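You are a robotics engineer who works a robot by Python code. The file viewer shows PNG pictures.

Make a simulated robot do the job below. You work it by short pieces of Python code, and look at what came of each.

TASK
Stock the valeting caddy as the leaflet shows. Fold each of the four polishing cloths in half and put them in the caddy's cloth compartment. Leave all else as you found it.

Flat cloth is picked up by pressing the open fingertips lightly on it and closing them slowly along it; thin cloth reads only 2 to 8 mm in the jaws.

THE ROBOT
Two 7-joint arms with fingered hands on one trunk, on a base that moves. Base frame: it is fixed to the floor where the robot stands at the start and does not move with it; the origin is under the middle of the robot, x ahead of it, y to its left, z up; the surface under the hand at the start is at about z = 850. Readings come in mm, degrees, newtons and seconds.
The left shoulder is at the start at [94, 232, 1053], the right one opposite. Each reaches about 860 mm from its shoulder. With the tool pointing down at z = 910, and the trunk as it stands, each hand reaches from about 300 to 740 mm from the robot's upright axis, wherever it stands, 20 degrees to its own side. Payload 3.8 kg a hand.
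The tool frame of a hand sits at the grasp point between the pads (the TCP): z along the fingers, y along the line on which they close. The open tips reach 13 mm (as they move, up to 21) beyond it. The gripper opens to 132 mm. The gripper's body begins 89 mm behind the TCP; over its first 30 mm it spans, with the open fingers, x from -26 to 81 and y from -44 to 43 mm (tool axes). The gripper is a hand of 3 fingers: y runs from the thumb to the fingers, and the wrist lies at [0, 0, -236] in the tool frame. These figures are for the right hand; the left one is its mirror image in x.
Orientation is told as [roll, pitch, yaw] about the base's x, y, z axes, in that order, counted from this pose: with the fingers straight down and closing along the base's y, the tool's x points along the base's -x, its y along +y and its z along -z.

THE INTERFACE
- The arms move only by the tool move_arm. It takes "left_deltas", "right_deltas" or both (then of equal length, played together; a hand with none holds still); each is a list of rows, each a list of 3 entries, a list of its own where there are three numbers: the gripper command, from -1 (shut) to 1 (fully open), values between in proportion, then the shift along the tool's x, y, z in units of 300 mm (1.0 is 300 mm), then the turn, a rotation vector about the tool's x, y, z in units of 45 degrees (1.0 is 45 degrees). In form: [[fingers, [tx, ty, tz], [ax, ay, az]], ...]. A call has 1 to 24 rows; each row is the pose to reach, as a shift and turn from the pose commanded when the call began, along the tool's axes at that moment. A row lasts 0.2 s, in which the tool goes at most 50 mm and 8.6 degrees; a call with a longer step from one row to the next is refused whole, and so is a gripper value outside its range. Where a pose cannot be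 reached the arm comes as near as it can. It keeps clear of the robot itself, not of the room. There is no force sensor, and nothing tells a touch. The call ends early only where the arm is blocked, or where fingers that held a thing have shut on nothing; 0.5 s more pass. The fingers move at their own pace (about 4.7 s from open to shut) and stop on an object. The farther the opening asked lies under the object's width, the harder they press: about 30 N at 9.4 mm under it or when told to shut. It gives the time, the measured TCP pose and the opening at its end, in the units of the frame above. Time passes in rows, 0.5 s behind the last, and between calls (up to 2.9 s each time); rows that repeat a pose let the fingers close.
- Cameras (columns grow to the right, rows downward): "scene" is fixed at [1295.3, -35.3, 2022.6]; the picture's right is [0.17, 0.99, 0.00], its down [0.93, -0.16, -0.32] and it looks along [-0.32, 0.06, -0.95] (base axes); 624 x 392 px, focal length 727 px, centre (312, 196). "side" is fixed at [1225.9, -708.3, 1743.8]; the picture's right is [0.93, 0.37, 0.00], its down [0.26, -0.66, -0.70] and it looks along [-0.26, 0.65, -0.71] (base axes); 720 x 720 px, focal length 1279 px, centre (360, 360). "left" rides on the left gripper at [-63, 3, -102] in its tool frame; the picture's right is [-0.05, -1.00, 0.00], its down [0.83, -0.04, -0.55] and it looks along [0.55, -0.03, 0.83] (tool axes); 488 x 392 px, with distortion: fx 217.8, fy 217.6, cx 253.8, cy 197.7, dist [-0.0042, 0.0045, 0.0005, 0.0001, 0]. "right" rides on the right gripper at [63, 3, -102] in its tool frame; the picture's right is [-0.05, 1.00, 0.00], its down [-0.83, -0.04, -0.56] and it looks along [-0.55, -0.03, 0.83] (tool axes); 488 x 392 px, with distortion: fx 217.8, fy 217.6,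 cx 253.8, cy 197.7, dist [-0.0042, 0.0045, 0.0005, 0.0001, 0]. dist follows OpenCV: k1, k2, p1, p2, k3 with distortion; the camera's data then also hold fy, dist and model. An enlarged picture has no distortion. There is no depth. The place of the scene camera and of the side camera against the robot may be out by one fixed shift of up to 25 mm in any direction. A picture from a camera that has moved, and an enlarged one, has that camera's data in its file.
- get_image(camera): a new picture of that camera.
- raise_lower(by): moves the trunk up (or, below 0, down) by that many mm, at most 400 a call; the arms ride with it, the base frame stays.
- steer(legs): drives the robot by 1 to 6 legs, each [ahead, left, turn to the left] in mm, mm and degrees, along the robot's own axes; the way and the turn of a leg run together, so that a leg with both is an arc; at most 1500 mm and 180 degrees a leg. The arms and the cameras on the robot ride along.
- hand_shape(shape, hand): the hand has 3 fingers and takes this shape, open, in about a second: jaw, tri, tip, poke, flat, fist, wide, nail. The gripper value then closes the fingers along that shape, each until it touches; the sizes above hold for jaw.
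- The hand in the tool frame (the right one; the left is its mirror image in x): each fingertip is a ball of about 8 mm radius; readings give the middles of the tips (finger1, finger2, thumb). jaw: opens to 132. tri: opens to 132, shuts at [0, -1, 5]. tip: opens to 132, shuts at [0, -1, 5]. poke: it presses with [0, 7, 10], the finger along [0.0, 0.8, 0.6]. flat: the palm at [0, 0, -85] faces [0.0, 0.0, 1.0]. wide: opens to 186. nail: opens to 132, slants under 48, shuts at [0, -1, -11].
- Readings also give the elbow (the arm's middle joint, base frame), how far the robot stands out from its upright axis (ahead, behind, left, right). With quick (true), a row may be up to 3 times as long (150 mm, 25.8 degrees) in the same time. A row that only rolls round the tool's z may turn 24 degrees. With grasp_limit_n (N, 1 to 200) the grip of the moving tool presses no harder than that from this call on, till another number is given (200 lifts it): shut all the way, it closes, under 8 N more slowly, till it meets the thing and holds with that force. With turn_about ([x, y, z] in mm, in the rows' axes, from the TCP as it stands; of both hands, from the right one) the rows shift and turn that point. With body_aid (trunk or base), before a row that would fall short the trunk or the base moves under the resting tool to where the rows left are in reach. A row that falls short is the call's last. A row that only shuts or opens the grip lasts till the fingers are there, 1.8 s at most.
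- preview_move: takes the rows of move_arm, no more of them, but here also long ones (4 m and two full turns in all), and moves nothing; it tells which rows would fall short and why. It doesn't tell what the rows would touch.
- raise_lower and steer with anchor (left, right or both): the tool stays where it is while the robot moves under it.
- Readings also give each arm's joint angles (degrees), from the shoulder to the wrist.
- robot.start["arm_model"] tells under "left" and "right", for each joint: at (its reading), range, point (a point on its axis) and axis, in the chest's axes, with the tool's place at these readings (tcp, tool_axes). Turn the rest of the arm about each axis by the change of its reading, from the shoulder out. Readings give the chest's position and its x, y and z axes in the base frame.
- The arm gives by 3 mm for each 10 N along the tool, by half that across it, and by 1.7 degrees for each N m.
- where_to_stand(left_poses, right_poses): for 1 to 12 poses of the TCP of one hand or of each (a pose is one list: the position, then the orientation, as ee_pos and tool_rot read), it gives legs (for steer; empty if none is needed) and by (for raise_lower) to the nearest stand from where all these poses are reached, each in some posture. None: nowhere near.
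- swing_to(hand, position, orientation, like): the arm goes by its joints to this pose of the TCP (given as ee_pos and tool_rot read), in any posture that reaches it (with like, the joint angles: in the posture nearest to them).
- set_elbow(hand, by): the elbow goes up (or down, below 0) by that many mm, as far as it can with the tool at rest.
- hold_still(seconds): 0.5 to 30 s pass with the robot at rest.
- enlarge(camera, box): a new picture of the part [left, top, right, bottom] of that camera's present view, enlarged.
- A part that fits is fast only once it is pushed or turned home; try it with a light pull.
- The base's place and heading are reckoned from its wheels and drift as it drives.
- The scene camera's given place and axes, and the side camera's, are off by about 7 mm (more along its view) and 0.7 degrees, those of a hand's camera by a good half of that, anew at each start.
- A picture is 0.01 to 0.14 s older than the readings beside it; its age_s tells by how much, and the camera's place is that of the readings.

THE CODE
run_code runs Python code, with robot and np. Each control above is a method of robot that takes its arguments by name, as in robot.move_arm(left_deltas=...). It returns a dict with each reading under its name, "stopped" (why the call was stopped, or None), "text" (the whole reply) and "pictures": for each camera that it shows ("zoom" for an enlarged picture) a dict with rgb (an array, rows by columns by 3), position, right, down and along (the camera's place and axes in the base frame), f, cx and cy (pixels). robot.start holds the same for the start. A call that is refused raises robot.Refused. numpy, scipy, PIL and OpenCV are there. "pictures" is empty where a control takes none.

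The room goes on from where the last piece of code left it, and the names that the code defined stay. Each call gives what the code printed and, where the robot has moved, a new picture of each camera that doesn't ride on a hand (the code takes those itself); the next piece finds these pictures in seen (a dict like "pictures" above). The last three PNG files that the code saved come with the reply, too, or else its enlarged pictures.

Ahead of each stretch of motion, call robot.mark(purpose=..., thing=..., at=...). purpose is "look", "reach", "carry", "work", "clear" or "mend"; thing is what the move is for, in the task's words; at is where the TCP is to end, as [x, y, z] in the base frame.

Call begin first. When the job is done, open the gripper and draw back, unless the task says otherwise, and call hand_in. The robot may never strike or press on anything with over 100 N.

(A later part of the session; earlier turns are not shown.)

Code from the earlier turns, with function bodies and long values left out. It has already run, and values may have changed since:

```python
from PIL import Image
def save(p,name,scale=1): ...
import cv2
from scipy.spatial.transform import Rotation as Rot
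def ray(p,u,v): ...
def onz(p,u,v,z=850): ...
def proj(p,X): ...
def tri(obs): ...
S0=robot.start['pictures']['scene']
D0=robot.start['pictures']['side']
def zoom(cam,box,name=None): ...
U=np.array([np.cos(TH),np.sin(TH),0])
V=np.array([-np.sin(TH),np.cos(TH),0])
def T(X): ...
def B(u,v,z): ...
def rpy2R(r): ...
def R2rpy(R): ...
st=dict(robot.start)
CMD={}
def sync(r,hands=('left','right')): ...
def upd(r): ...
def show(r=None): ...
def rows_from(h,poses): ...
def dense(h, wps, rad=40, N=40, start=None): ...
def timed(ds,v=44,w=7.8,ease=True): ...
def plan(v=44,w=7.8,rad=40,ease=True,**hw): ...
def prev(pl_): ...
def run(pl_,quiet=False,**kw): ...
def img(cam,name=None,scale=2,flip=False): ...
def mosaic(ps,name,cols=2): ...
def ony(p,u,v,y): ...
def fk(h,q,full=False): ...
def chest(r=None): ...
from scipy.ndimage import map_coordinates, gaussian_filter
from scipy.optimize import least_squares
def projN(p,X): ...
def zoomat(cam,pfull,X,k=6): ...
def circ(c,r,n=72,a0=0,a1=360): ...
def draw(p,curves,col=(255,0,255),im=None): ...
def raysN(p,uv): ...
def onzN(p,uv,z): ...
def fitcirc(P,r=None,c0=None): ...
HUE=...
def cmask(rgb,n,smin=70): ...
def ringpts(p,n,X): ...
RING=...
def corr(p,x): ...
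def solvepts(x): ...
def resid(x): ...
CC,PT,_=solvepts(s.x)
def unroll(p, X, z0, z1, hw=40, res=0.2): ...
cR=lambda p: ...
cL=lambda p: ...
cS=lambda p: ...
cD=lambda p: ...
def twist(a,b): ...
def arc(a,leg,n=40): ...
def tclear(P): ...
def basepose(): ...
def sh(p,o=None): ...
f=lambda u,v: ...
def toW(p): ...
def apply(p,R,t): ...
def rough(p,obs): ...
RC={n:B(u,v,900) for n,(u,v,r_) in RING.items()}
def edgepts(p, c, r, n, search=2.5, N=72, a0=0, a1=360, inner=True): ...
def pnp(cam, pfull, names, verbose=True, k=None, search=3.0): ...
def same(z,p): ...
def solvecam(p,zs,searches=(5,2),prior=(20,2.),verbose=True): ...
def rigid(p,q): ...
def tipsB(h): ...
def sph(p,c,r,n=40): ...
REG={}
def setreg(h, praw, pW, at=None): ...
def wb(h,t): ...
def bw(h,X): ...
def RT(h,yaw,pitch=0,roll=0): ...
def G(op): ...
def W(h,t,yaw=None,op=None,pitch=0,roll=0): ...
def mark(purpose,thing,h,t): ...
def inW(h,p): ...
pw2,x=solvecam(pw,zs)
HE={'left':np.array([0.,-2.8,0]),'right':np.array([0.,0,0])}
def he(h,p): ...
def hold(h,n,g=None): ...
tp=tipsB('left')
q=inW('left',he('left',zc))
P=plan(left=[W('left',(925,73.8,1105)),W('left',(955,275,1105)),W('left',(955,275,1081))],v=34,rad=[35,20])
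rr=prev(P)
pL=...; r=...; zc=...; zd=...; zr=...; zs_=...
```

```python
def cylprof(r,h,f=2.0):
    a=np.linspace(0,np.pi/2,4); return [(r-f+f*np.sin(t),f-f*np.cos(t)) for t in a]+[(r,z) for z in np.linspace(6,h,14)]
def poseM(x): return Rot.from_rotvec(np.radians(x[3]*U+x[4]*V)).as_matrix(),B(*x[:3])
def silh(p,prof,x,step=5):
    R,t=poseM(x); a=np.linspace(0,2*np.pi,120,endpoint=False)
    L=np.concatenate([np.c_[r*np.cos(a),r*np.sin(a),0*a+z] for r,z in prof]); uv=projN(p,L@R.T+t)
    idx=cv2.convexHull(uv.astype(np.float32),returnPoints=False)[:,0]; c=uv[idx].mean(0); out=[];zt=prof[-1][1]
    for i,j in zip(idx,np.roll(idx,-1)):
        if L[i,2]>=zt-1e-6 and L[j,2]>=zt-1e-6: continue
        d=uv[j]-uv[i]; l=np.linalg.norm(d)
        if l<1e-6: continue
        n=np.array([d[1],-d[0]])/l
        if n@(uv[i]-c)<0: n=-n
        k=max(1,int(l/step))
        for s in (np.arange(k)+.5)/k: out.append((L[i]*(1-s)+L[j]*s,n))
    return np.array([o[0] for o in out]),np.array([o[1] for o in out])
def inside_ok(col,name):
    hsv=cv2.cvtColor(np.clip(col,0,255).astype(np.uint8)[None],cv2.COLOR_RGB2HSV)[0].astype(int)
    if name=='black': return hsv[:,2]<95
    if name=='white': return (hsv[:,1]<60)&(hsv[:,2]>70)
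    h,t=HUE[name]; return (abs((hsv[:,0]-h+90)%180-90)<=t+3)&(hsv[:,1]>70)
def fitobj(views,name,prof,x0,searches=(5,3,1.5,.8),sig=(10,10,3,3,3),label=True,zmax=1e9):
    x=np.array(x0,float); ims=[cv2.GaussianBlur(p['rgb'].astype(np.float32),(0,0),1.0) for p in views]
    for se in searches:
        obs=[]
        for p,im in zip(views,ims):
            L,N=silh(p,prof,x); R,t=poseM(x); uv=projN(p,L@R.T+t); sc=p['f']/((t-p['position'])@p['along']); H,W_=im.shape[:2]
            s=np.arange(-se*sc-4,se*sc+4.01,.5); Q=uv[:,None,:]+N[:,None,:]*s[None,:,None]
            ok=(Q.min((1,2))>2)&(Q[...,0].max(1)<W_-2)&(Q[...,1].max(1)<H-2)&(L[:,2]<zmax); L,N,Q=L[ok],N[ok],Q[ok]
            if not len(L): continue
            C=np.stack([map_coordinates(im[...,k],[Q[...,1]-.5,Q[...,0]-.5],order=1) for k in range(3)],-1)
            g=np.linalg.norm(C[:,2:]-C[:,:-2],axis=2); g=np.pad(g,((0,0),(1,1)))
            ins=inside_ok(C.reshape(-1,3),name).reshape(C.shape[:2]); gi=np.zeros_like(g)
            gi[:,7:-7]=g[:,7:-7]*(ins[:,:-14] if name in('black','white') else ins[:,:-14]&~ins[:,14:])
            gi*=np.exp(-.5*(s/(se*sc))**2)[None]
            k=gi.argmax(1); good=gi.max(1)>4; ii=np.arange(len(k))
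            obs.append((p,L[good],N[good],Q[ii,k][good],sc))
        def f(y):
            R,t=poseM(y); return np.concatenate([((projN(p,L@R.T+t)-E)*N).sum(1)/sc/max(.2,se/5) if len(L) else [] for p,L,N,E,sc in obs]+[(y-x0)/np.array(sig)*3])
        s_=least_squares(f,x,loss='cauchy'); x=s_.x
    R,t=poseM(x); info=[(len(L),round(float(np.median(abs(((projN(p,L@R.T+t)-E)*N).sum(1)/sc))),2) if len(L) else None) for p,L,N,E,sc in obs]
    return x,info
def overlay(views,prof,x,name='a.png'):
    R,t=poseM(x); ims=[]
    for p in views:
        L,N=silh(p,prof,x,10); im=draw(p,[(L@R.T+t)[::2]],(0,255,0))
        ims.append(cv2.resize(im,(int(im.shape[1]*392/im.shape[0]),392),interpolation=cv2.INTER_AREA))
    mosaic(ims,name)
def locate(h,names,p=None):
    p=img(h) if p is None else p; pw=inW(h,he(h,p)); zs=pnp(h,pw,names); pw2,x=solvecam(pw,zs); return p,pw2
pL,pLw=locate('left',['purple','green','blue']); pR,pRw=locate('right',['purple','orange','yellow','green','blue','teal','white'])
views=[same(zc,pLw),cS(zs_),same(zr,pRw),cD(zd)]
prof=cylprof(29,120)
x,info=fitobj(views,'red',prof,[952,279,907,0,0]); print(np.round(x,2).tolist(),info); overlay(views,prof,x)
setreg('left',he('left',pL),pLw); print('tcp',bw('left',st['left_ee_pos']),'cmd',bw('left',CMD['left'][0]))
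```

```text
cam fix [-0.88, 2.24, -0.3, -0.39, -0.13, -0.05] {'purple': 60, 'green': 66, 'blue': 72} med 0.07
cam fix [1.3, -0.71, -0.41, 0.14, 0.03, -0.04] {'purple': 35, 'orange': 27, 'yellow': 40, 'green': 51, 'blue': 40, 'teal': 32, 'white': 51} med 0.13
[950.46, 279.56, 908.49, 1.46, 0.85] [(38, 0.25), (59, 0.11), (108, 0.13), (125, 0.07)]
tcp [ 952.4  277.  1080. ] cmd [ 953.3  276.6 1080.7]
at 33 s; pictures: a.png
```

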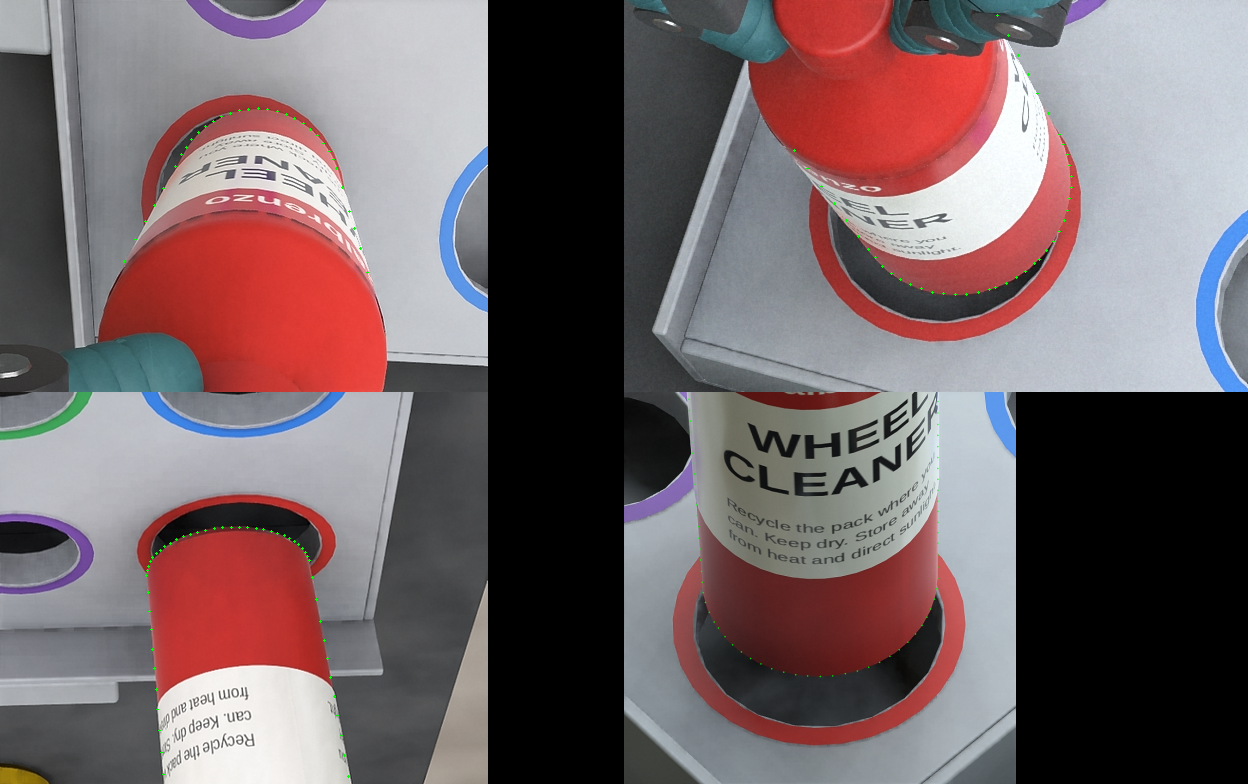

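```python
def objmove(h,x,target,tilt=(0,0)):
    # waypoint that takes the held thing from pose x to the target (table coords), from the measured tool pose
    Rw,o=REG[h]; R,t=poseM(x); R2,t2=poseM([*target,*tilt]); dR=Rw.T@R2@R.T@Rw
    tb=Rw.T@(t-o); tb2=Rw.T@(t2-o); p=np.array(st[h+'_ee_pos']); Rm=rpy2R(st[h+'_tool_rot'])
    return (tb2+dR@(p-tb),dR@Rm,None)
def objmove2(h,x,target,tilt=(0,0),k=0.5):
    # the same, with a share k of the standing error between command and reading kept
    p,R,_=objmove(h,x,target,tilt); e=CMD[h][0]-np.array(st[h+'_ee_pos'])
    eR=Rot.from_matrix(CMD[h][1]@rpy2R(st[h+'_tool_rot']).T).as_rotvec()
    return (p+k*e,Rot.from_rotvec(k*eR).as_matrix()@R,None)
def measure(name,prof,x0,use=('left','scene','right','side'),ringsL=None,k=(3.5,6,6,6),**kw):
    global pLw,pRw
    X=B(x0[0],x0[1],x0[2]+8); views=[]
    pL,pLw=locate('left',ringsL); setreg('left',he('left',pL),pLw)
    if 'left' in use: views.append(same(zoomat('left',pLw,X,k[0]),pLw))
    if 'scene' in use: views.append(cS(zoomat('scene',cS(S0),X,k[1])))
    if 'right' in use:
        pR,pRw=locate('right',RINGSR); setreg('right',he('right',pR),pRw); views.append(same(zoomat('right',pRw,X,k[2]),pRw))
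    if 'side' in use: views.append(cD(zoomat('side',cD(D0),X,k[3])))
    x,info=fitobj(views,name,prof,x0,**kw); print(name,np.round(x,2).tolist(),info,'tcp',bw('left',st['left_ee_pos'])); overlay(views,prof,x); return x,views
RINGSR=['purple','orange','yellow','green','blue','teal','white']
P=plan(left=[objmove2('left',x,(955,275,903.5))],v=6,w=1.5); print(len(P['left']))
r=run(P)
x,views=measure('red',prof,[955,275,903.5,0,0],ringsL=['purple','green','blue'],searches=(3,1.5,.8))
a=zoomat('scene',cS(S0),B(852,524,860),6); b=zoomat('side',cD(D0),B(852,524,860),6); mosaic([a,b],'b.png')
```

```text
3
left err [-0.2  0.5 -0.4] [ 0.1 -0.1  0. ]
t 34.4 stopped None base [1310.6, -264.9, 157.4] chest [1266.7, -247.7, 1038.1] trunk [-338.0, 143.0]
  left [950.9, -131.8, 1073.1] [1.3, 0.8, 157.7] open 19.8 q [154.3, 50.0, -78.8, 98.7, -51.2, 99.2, -4.2] elb [881.9, -411.0, 1250.9]
  right [1066.3, 279.5, 1041.1] [0.2, -0.1, -112.6] open 131.8 q [129.1, 102.5, -68.7, 99.0, 111.6, -114.1, -148.7] elb [1333.9, 293.1, 1147.2]
cam fix [0.48, -0.05, 0.37, -0.43, -0.1, -0.04] {'purple': 54, 'green': 56, 'blue': 72} med 0.07
cam fix [1.84, -0.82, -0.58, 0.12, 0.07, -0.07] {'purple': 37, 'orange': 23, 'yellow': 39, 'green': 49, 'blue': 37, 'teal': 32, 'white': 54} med 0.13
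red [954.81, 275.95, 903.65, 0.16, 0.46] [(59, 0.13), (70, 0.24), (104, 0.26), (129, 0.06)] tcp [ 954.9  277.1 1075.4]
at 34 s; pictures: scene, side, a.png, b.png
```

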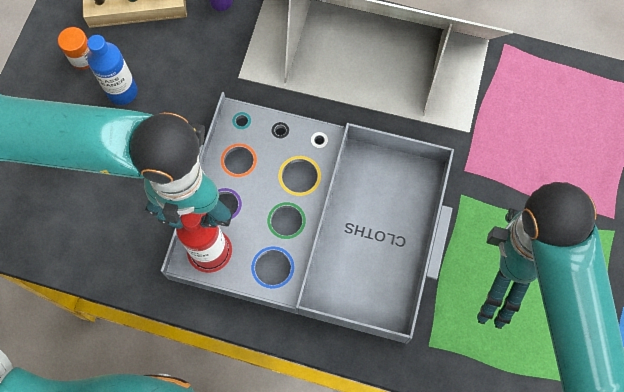

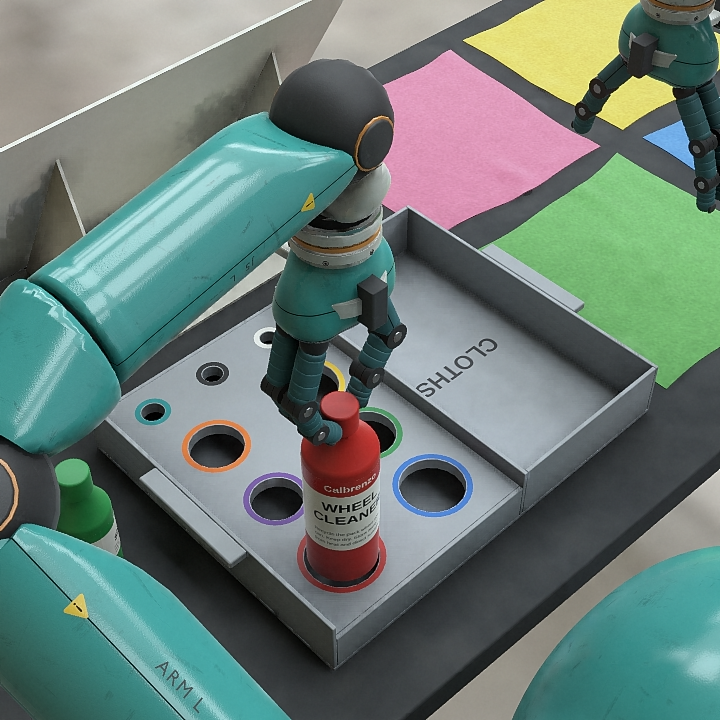

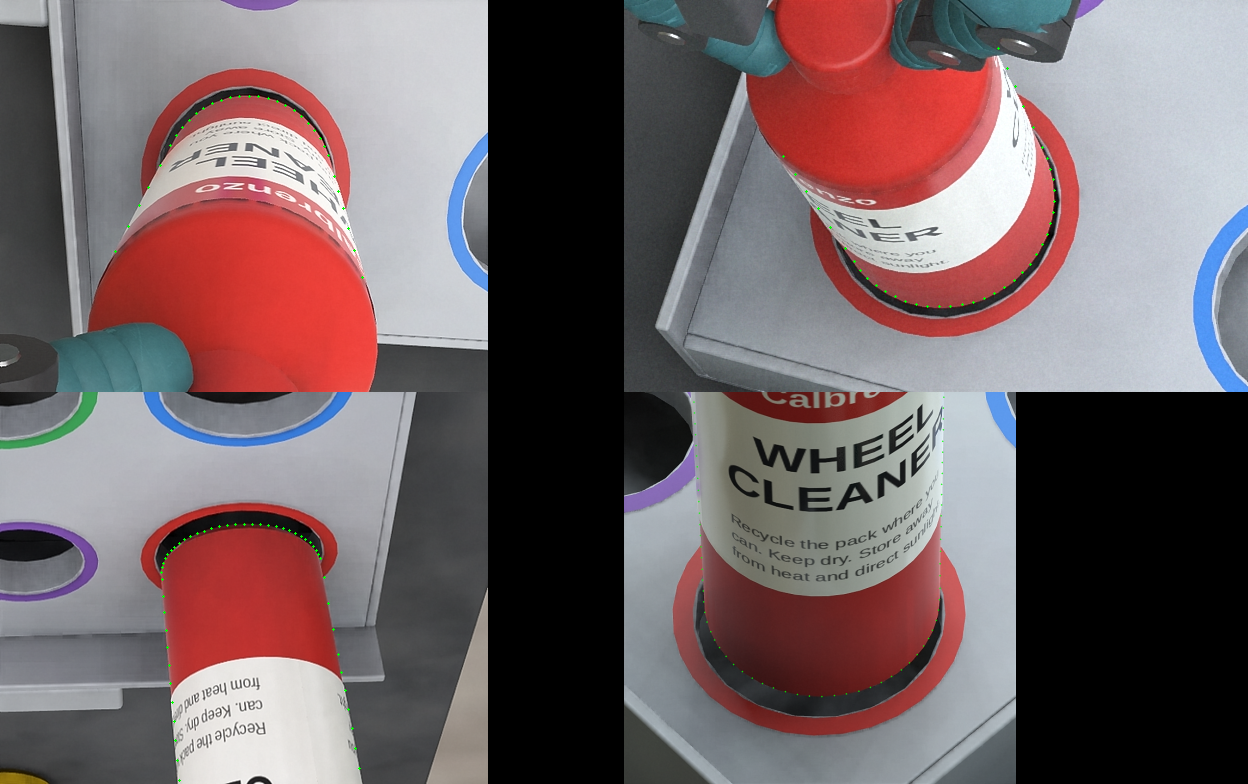

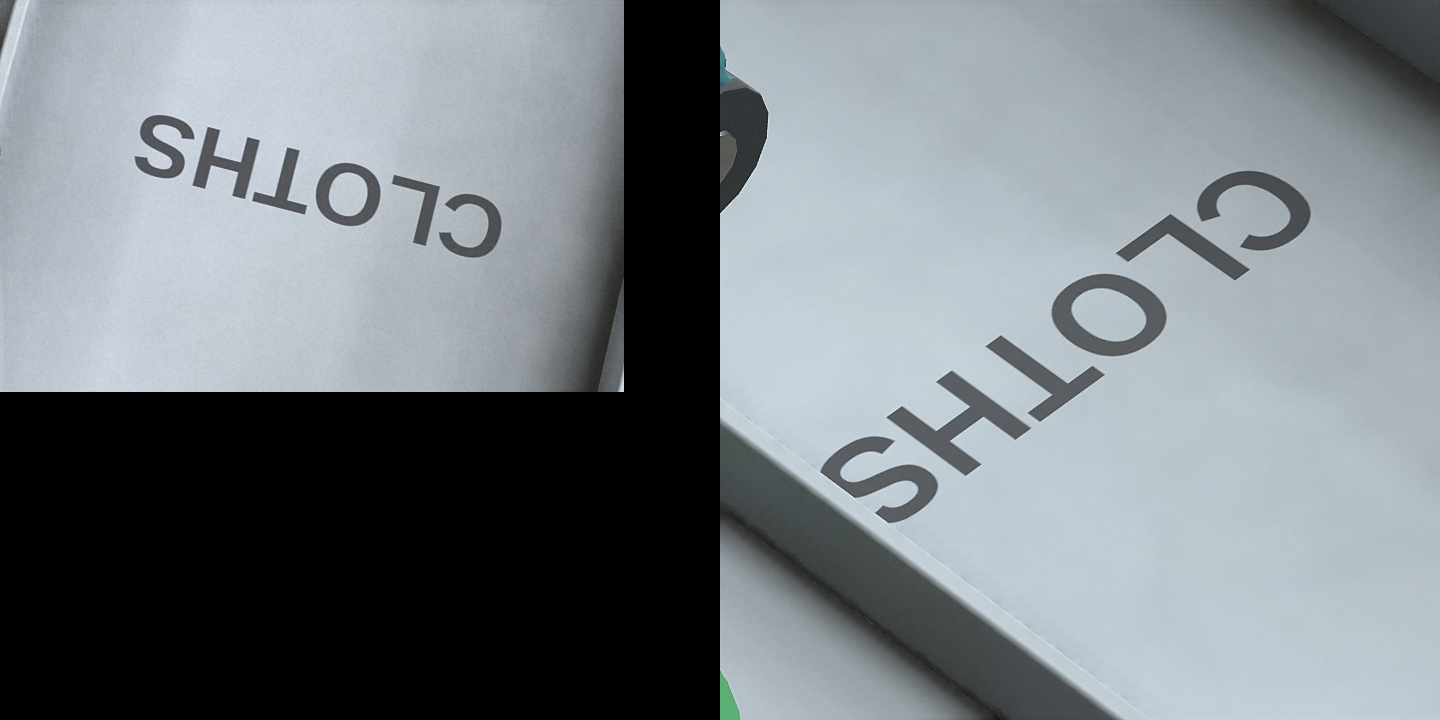

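```python
for A_,B_ in [((348,194),(389,315)),((439,186),(451,214)),((252,199),(319,422))]:
    X,e=tri([(cS(a),*A_),(cD(b),*B_)]); print(T(X),e)
FLOOR=T(tri([(cS(a),348,194),(cD(b),389,315)])[0])[2]
P=plan(left=[objmove2('left',x,(955,275,900.5),k=.8),objmove2('left',x,(955,275,FLOOR+.3),k=.8)],v=9,rad=0); print(len(P['left']))
r=run(P)
zd=cD(zoomat('side',cD(D0),B(955,275,950),3.2)); Image.fromarray(draw(zd,[circ(B(955,275,FLOOR+179),14),circ(RC['red'],36)])).save('a.png')
```

```text
[850.3 533.  862.1] [0.0, 0.0]
[841.7 556.8 862.4] [0.1, 0.1]
[858.6 507.7 861.9] [0.2, 0.2]
6
left err [-0.8  0.1  0.5] [-0.1 -0.1  0. ]
t 35.8 stopped None base [1310.6, -264.9, 157.4] chest [1266.8, -247.7, 1038.1] trunk [-338.0, 143.0]
  left [949.0, -132.1, 1032.6] [1.6, 1.4, 157.7] open 19.2 q [150.5, 50.3, -79.8, 103.5, -54.0, 95.2, -2.5] elb [870.0, -411.0, 1233.0]
  right [1066.3, 279.5, 1041.2] [0.2, -0.1, -112.6] open 131.8 q [129.1, 102.5, -68.7, 99.0, 111.6, -114.1, -148.7] elb [1333.9, 293.1, 1147.2]
at 36 s; pictures: scene, side, a.png
```

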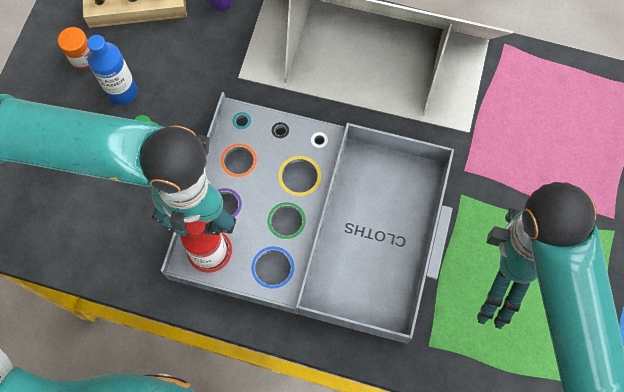

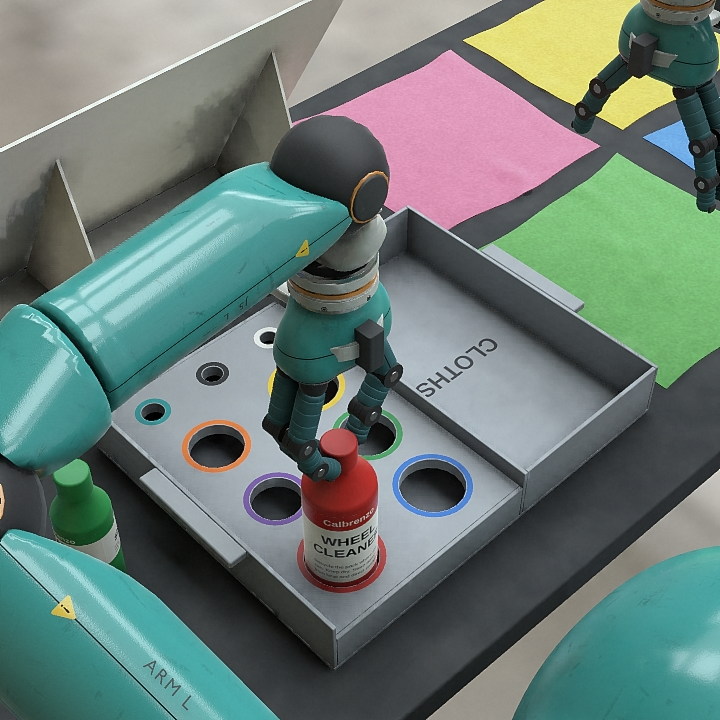

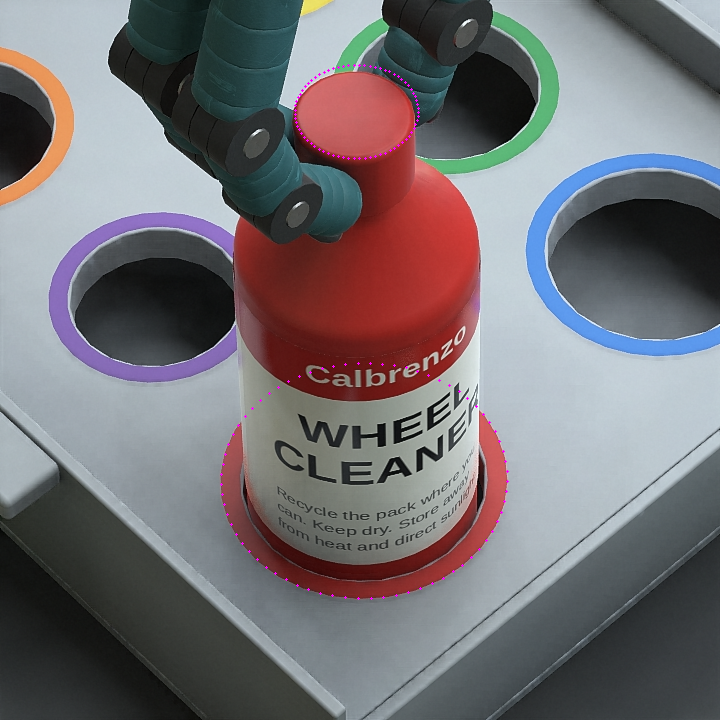

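```python
def here(h): return bw(h,CMD[h][0])
def release(thing,op,nxt,h='left'):
    mark('clear',thing,h,nxt); return run({h:hold(h,1,G(op))},quiet=True)
release('red bottle (wheel cleaner)',48,(955,275,1072))
c0=here('left')
P=plan(left=[W('left',(c0[0],c0[1],1078)),W('left',(712,31,1078),180),W('left',(709.3,28.7,1055),180)],v=42,rad=[18,15])
rr=prev(P)
def capfit(name,X,rc_=14,k=4,hcap=20):
    # cap as a short cylinder, from the left camera alone, height known
    pL=img('left'); pw=inW('left',he('left',pL)); z=same(zoomat('left',pw,B(X[0],X[1],X[2]-10),k),pw); return z
if 'every row' in rr['text']:
    mark('reach','blue bottle (glass cleaner)','left',(709.3,28.7,1019.5))
    r=run(P)
    pL=img('left','l.png',1.5)
    z=capfit('blue',(709.3,28.7,1025.4),k=3); Image.fromarray(draw(z,[circ(B(709.3,28.7,1024.4),14),circ(B(709.3,28.7,859),27)],(255,0,0))).resize((976,784)).save('a.png')
```

```text
11 rows; every row is in reach
left fingertips at the last pose, as now bent (base frame): [[606.0, -293.0, 1048.0], [628.0, -302.0, 1048.0], [641.0, -237.0, 1049.0]]
left err [-0.8 -0.4 -0.4] [ 0.1 -0.3  0.1]
t 39.5 stopped None base [1310.6, -264.9, 157.4] chest [1266.8, -247.9, 1037.5] trunk [-338.0, 143.0]
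  left [628.3, -268.1, 1052.3] [-0.2, 0.2, 157.7] open 49.0 q [142.2, 57.6, -90.5, 49.2, -70.7, 107.4, -66.6] elb [844.0, -449.9, 1190.9]
  right [1066.4, 279.3, 1041.2] [0.2, -0.1, -112.6] open 131.8 q [129.2, 102.5, -68.6, 99.0, 111.6, -114.2, -148.7] elb [1333.9, 293.0, 1146.0]
at 40 s; pictures: scene, side, l.png, a.png
```

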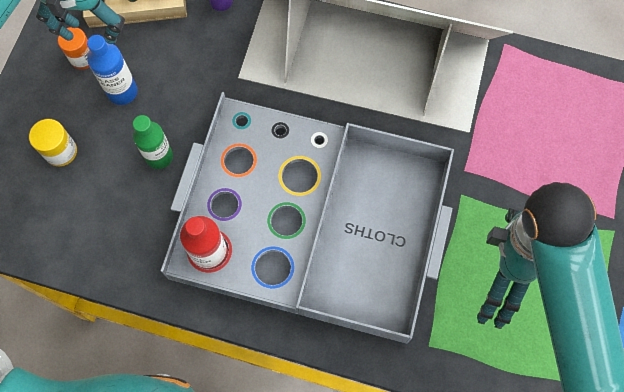

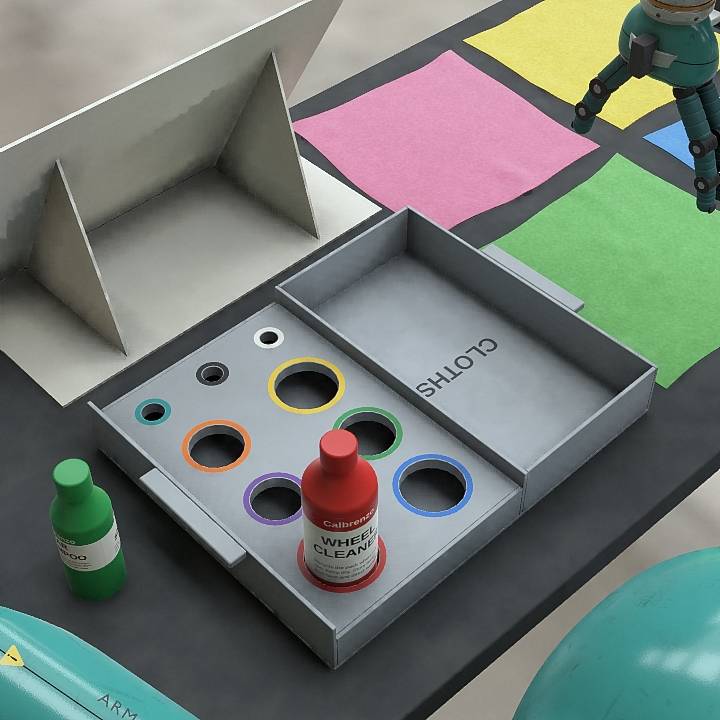

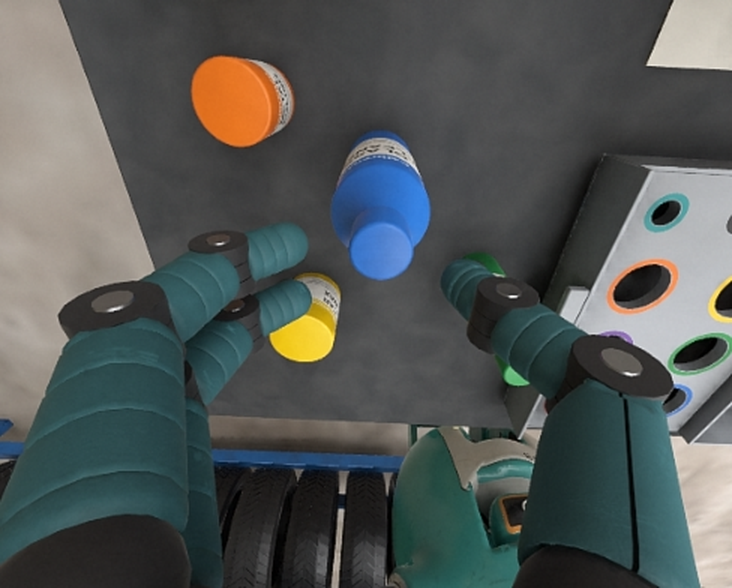

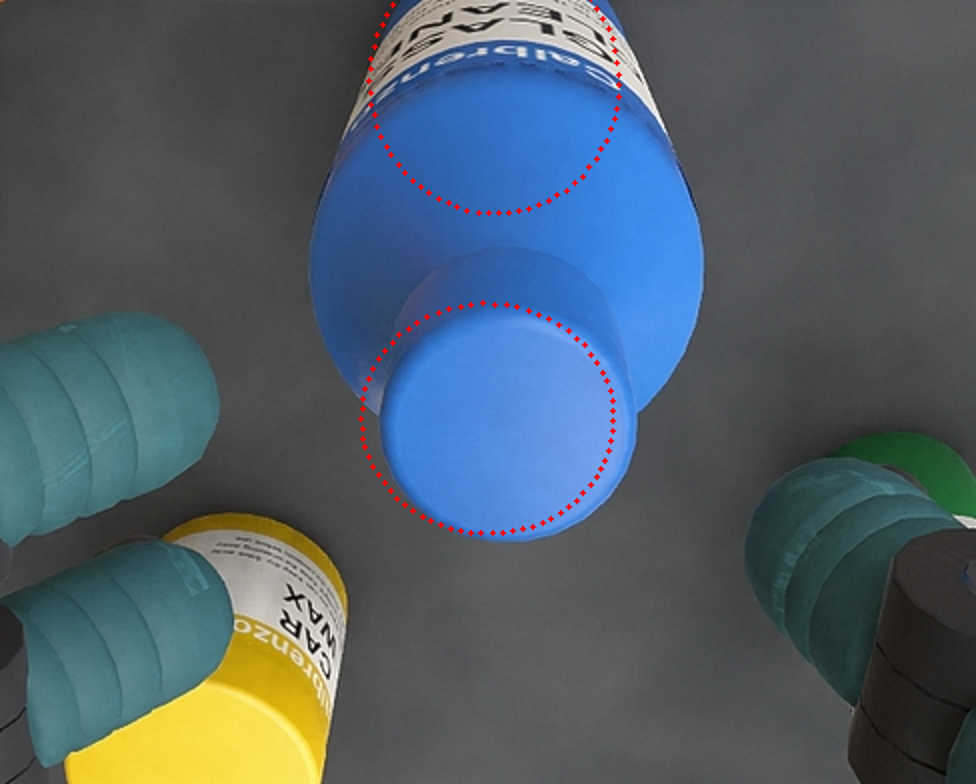

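```python
Xc=onz(z,509/2,427/2,1024.4); print(T(Xc))
dx=np.array([2.3,0,0]); dW=REG['left'][0]@rpy2R(st['left_tool_rot'])@dx
HE['left']=HE['left']+dx; REG['left'][1]=REG['left'][1]-dW     # same camera place in the world, TCP shifted
c=T(Xc); 
P=plan(left=[W('left',(c[0],c[1]-.3,1019.5),180,42)],v=18)
run(P,quiet=True); print(bw('left',st['left_ee_pos']))
r=run({'left':hold('left',1,-1.)},grasp_limit_n=25,quiet=True)
def circum(t):
    t=np.array(t)[:,:2]; c=np.linalg.solve(2*(t[1:]-t[0]),(t[1:]**2).sum(1)-(t[0]**2).sum()); return c,np.linalg.norm(t[0]-c)
print(st['left_opening'],st['left_fingertips'],circum(st['left_fingertips']))
# foot at 858 now; way: over the empty front rows, clear of the green bottle (809,133) and the red one (955,275)
P=plan(left=[W('left',(c[0],c[1],1062)),W('left',(722,130,1096)),W('left',(745,230,1096)),W('left',(868,372,1092)),W('left',(955,380,1086)),W('left',(955,380,1019.5+(906.5-858)))],v=36,rad=[25,40,60,50,12])
rr=prev(P)
pts=np.array([bw('left',p[0]) for p in P['left']]); print(pts)
print('to green',np.linalg.norm(pts[:,:2]-[809,133],axis=1).min(),'to red',np.linalg.norm(pts[:,:2]-[955,275],axis=1).min())
```

```text
[ 709.4   31.1 1024.4]
[ 709.    31.  1019.3]
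18.3 [[-12.0, 18.1, 6.4], [12.9, 15.8, 4.6], [-0.5, -19.3, 4.3]] (array([-1.,  1.]), np.float64(20.314074948798062))
16 rows; every row is in reach
left fingertips at the last pose, as now bent (base frame): [[974.0, -49.0, 1059.0], [997.0, -56.0, 1060.0], [999.0, -20.0, 1061.0]]
[[ 709.4   30.9 1037.1]
 [ 711.4   46.2 1066.4]
 [ 715.5   78.9 1078.4]
 [ 720.   112.1 1088.9]
 [ 726.1  146.2 1094.9]
 [ 733.6  180.5 1096. ]
 [ 744.7  213.8 1095.8]
 [ 761.3  244.8 1095.4]
 [ 782.2  273.  1094.8]
 [ 805.2  299.6 1094. ]
 [ 828.3  326.1 1093.3]
 [ 852.7  351.3 1092.4]
 [ 882.7  369.2 1090.8]
 [ 916.9  376.5 1088.6]
 [ 951.4  379.7 1084.4]
 [ 955.   380.  1068. ]]
to green 83.98192231423795 to red 104.73185513297196
at 42 s; pictures: scene, side
```

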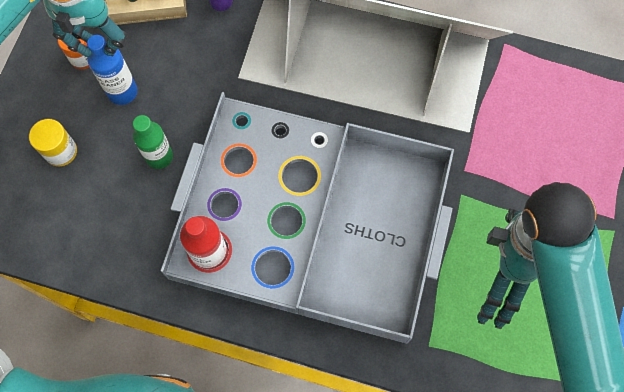

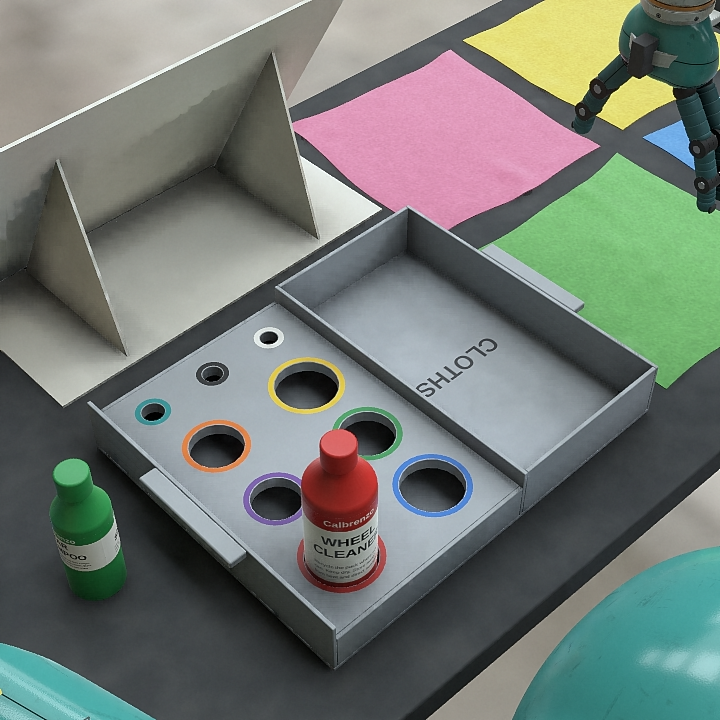

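```python
HE['left'][0]=1.6
mark('carry','blue bottle (glass cleaner)','left',(955,380,1023.5))
r=run(P)
prof=cylprof(27,110); RINGSR=['purple','orange','yellow','green','teal','white']
x,views=measure('blue',prof,[955,380,907,0,0],ringsL=['purple','green','red'],searches=(6,4,3,1.5,.8))
```

```text
left err [-0.5  0.3 -0.8] [0.2 0.  0.2]
t 45.9 stopped None base [1310.5, -264.9, 157.4] chest [1266.5, -247.6, 1037.7] trunk [-338.0, 143.0]
  left [991.8, -37.3, 1064.9] [-0.2, -0.1, 157.8] open 18.3 q [156.7, 33.5, -80.4, 85.1, -52.6, 95.4, -2.3] elb [913.9, -322.8, 1254.9]
  right [1065.8, 279.6, 1040.4] [0.3, -0.1, -112.6] open 131.8 q [129.1, 102.5, -68.7, 99.0, 111.6, -114.1, -148.7] elb [1333.9, 293.0, 1146.0]
cam fix [-1.85, -2.58, -0.58, -0.0, -0.54, 0.08] {'purple': 48, 'green': 51, 'red': 46} med 0.08
cam fix [-1.09, 0.54, 0.09, 0.11, -0.01, 0.1] {'purple': 37, 'orange': 26, 'yellow': 38, 'green': 50, 'teal': 29, 'white': 58} med 0.13
blue [956.68, 378.63, 908.84, 0.41, -1.3] [(61, 0.03), (67, 0.01), (99, 0.16), (118, 0.04)] tcp [ 953.8  377.  1066.6]
at 46 s; pictures: scene, side, a.png
```

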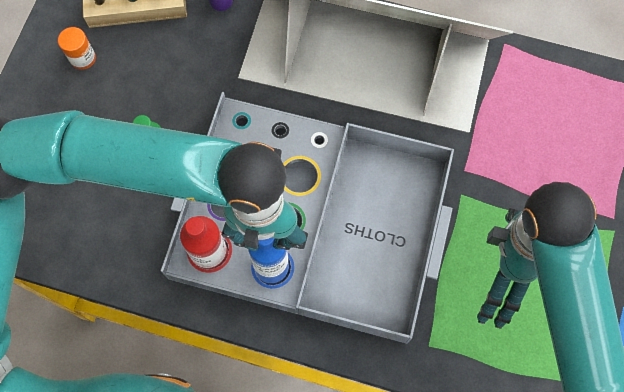

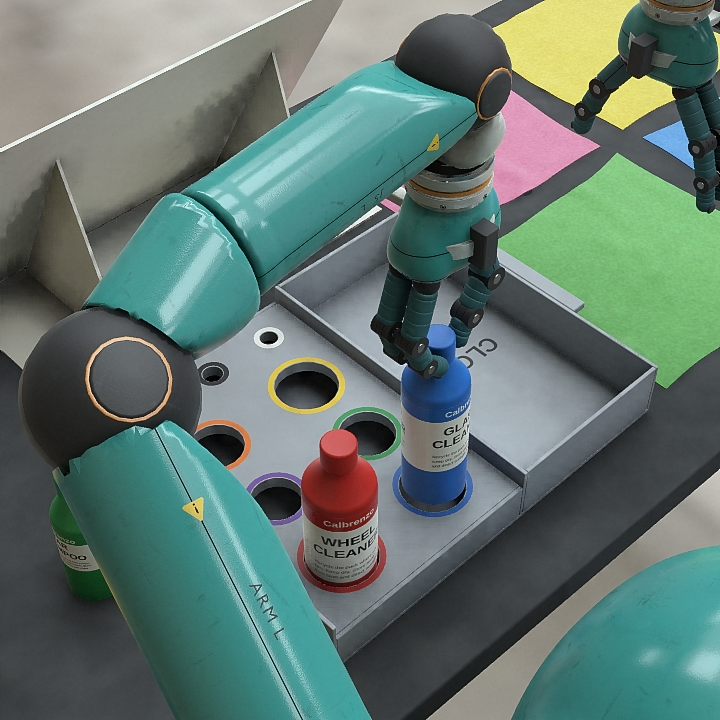

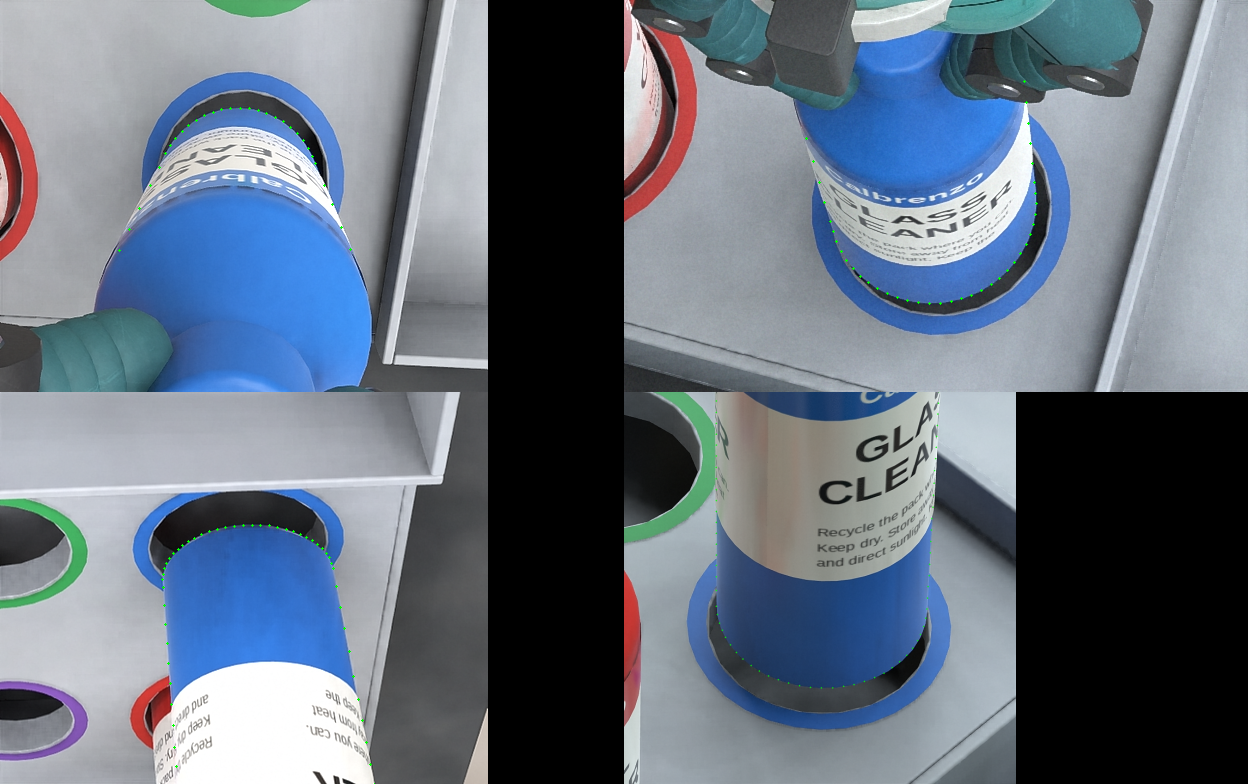

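```python
def insert(name,x,k=.7,zfloor=None,v=9):
    u,vv,_=RING[name]; zf=(FLOOR if zfloor is None else zfloor)+.2
    a=objmove2('left',x,(u,vv,903.5),k=k); b=objmove2('left',x,(u,vv,899),k=k); c=objmove2('left',x,(u,vv,zf),k=k)
    P1=plan(left=[a],v=4,w=1.0,ease=False)['left']; P2=timed([dense('left',[c],0,start=P1[-1] if False else (a[0],a[1],CMD['left'][2]))],v=v)[0]
    return run({'left':P1+P2})
r=insert('blue',x)
zd=cD(zoomat('side',cD(D0),B(955,380,950),3.2)); Image.fromarray(draw(zd,[circ(B(955,380,FLOOR+167),14),circ(RC['blue'],34)])).save('a.png')
```

```text
left err [ 0.   0.4 -0.2] [ 0.2 -0.2  0.1]
t 47.9 stopped None base [1310.6, -264.9, 157.4] chest [1266.9, -247.8, 1037.7] trunk [-338.0, 143.0]
  left [994.9, -35.5, 1018.8] [0.1, -1.2, 157.7] open 18.3 q [153.7, 33.3, -82.1, 91.6, -56.4, 89.9, 1.2] elb [902.9, -320.1, 1239.8]
  right [1066.3, 279.4, 1040.7] [0.2, -0.1, -112.6] open 131.8 q [129.1, 102.5, -68.7, 99.0, 111.6, -114.1, -148.7] elb [1334.2, 292.9, 1147.0]
at 48 s; pictures: scene, side, a.png
```

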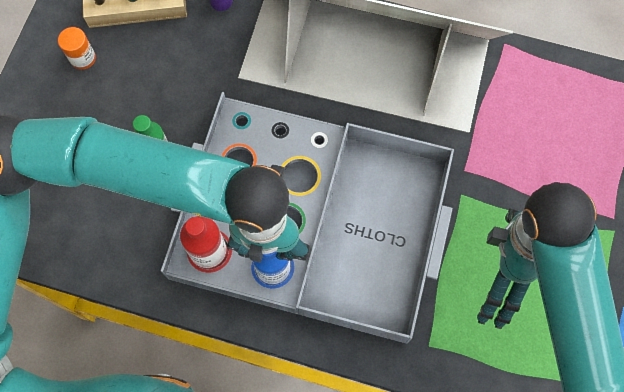

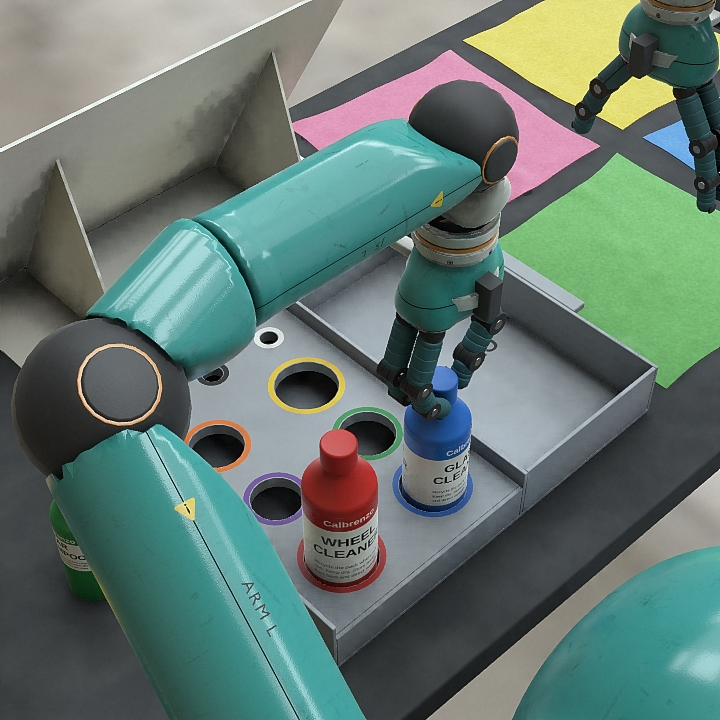

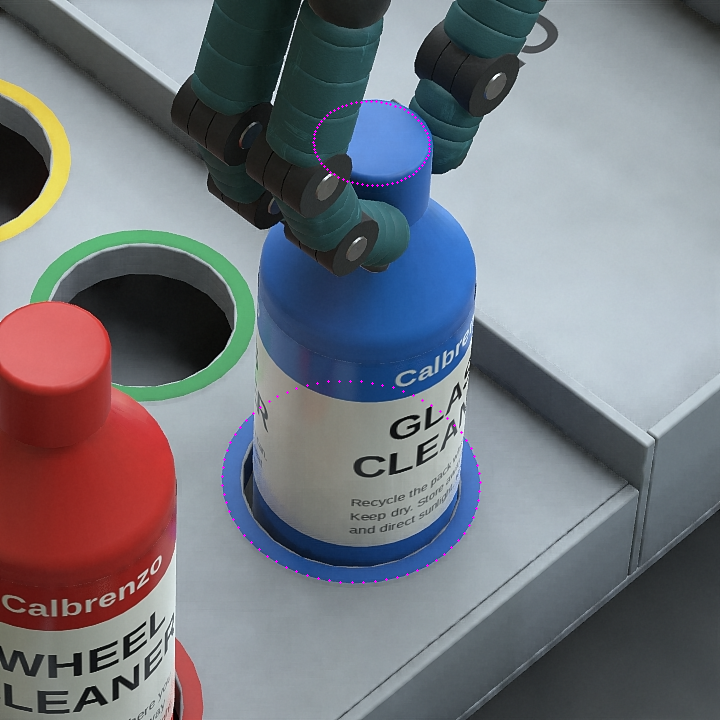

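```python
def stand(h='left'):
    x,y,hd=st['robot x, y, heading']; t=bw(h,[x,y,1000]); return (t[0],t[1],hd+24.6+np.degrees(Rot.from_matrix(REG[h][0]).as_rotvec()[2]))
def virt(S,t,yaw,h='left'):
    # a table pose as seen from stand S, expressed at the present stand
    a=stand(h); d=np.radians(a[2]-S[2]); R=np.array([[np.cos(d),-np.sin(d)],[np.sin(d),np.cos(d)]])
    q=R@(np.array(t[:2])-S[:2])+a[:2]; return (q[0],q[1],t[2]),yaw+a[2]-S[2]
def vprev(S,h,lst):
    ps=[]
    for t,yaw in lst:
        t2,y2=virt(S,t,yaw,h); ps.append((wb(h,t2),RT(h,y2),CMD[h][2]))
    r=robot.preview_move(**{h+'_deltas':rows_from(h,ps)}); print(r['text'].split('\n'+h+' fingertips')[0])
print(stand())
S2=(1250,275,150)
vprev(S2,'left',[((800,190,1070),210),((484,146,1020),255),((484,146,977),255),((520,146,1040),255),((875,275,1050),180),((875,275,980),180),((809,133,1040),180),((809,133,990),180),((875,380,1060),180),((875,380,990),180)])
vprev(S2,'left',[((665,-62,1000),180),((665,-62,920),180),((795,275,1000),180),((795,275,922),180),((846,-32,1000),180),((846,-32,925),180),((795,380,1000),180),((795,380,930),180)])
vprev(S2,'left',[((542,-2,1070),292),((542,-2,990),292),((725,260,1050),270),((725,260,990),270),((564,-59,1060),292),((564,-59,980),292),((519,52,1050),292),((519,52,970),292),((725,395,1050),270),((725,395,970),270)])
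# body outline
a=stand()
for zz in (900,950,1000): print(zz,a[0]-T(onz(cS(S0),120,376,zz))[0],T(onz(cS(S0),120,376,zz))[1]-a[1])
pL=img('left','l.png',2)
```

```text
(np.float64(1335.426591231461), np.float64(288.7603134683765), np.float64(179.90071580603097))
every row is in reach
left hand would fall short: row 5, 6 (row 5: joint 2, 6 at its end (1 is at the shoulder); short by 17.0 mm and 0.0 degrees; another posture of the arm reaches the last pose; with body_aid the robot looks for a place from which the rows are in reach)
every row is in reach
900 160.3604305074125 -84.73475429615127
950 159.667970219082 -71.52475813888472
1000 158.9755099307513 -58.314761981618204
at 48 s; pictures: scene, side, l.png
```

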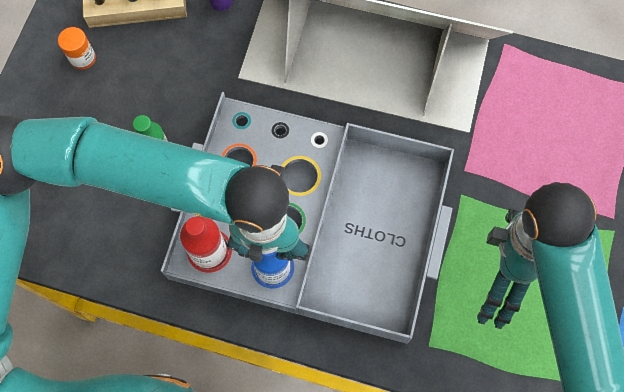

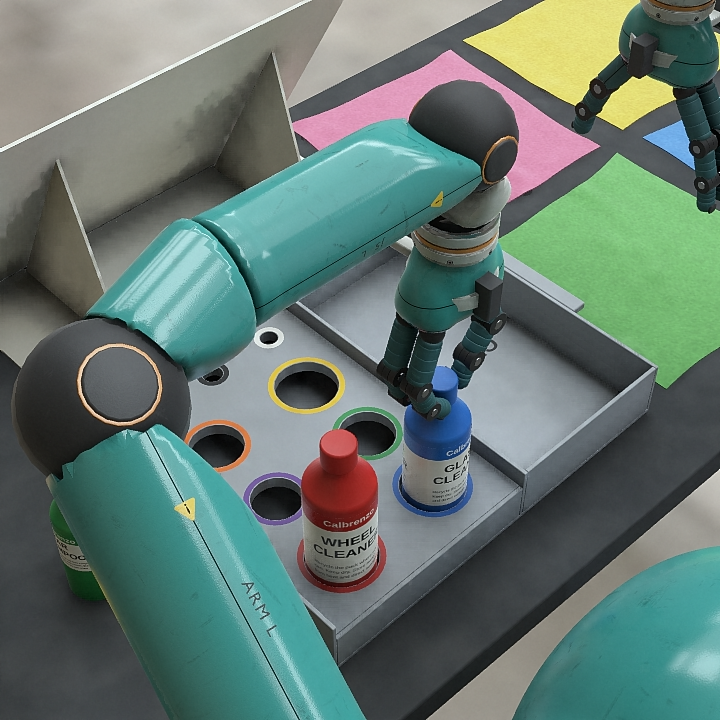

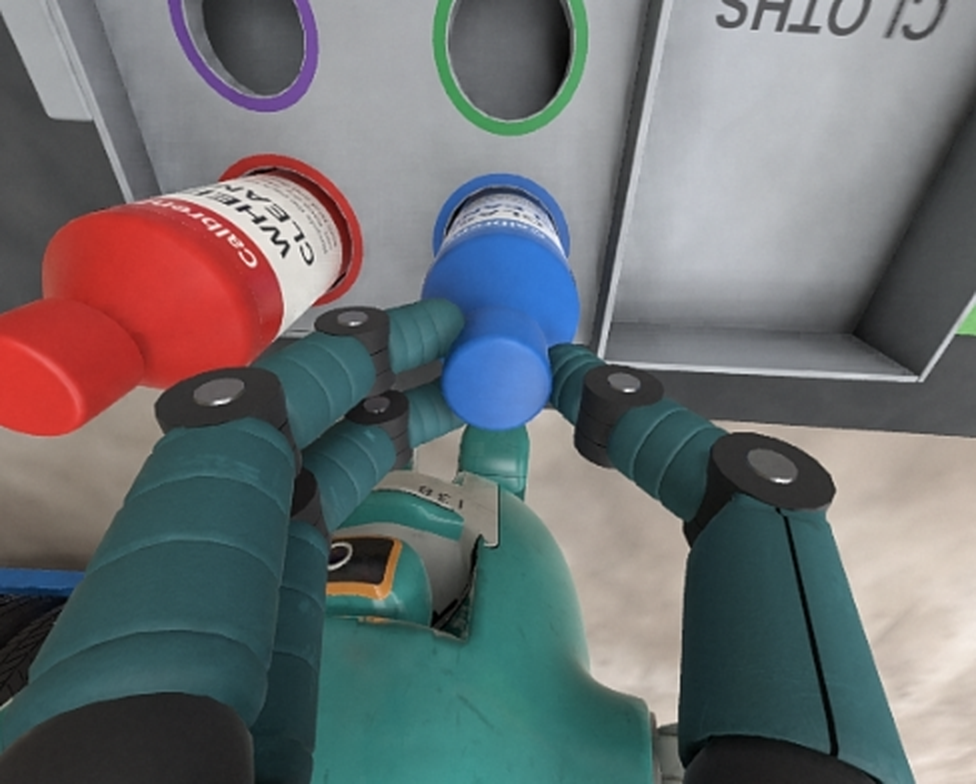

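```python
for S2 in [(1248,220,152),(1250,190,150)]:
    print(S2)
    vprev(S2,'left',[((800,190,1070),210),((484,146,1020),255),((484,146,977),255),((520,146,1040),255),((875,275,1050),180),((875,275,980),180),((809,133,1040),180),((809,133,990),180),((875,380,1060),180),((875,380,990),180)])
    vprev(S2,'left',[((665,-62,1000),180),((665,-62,920),180),((795,275,1000),180),((795,275,922),180),((846,-32,1000),180),((846,-32,925),180),((795,380,1000),180),((795,380,930),180)])
    vprev(S2,'left',[((542,-2,1070),292),((542,-2,990),292),((725,260,1050),270),((725,260,990),270),((564,-59,1060),292),((564,-59,980),292),((519,52,1050),292),((519,52,970),292),((725,395,1050),270),((725,395,970),270)])
```

```text
(1248, 220, 152)
every row is in reach
every row is in reach
every row is in reach
(1250, 190, 150)
every row is in reach
every row is in reach
every row is in reach
at 48 s; pictures: scene, side
```

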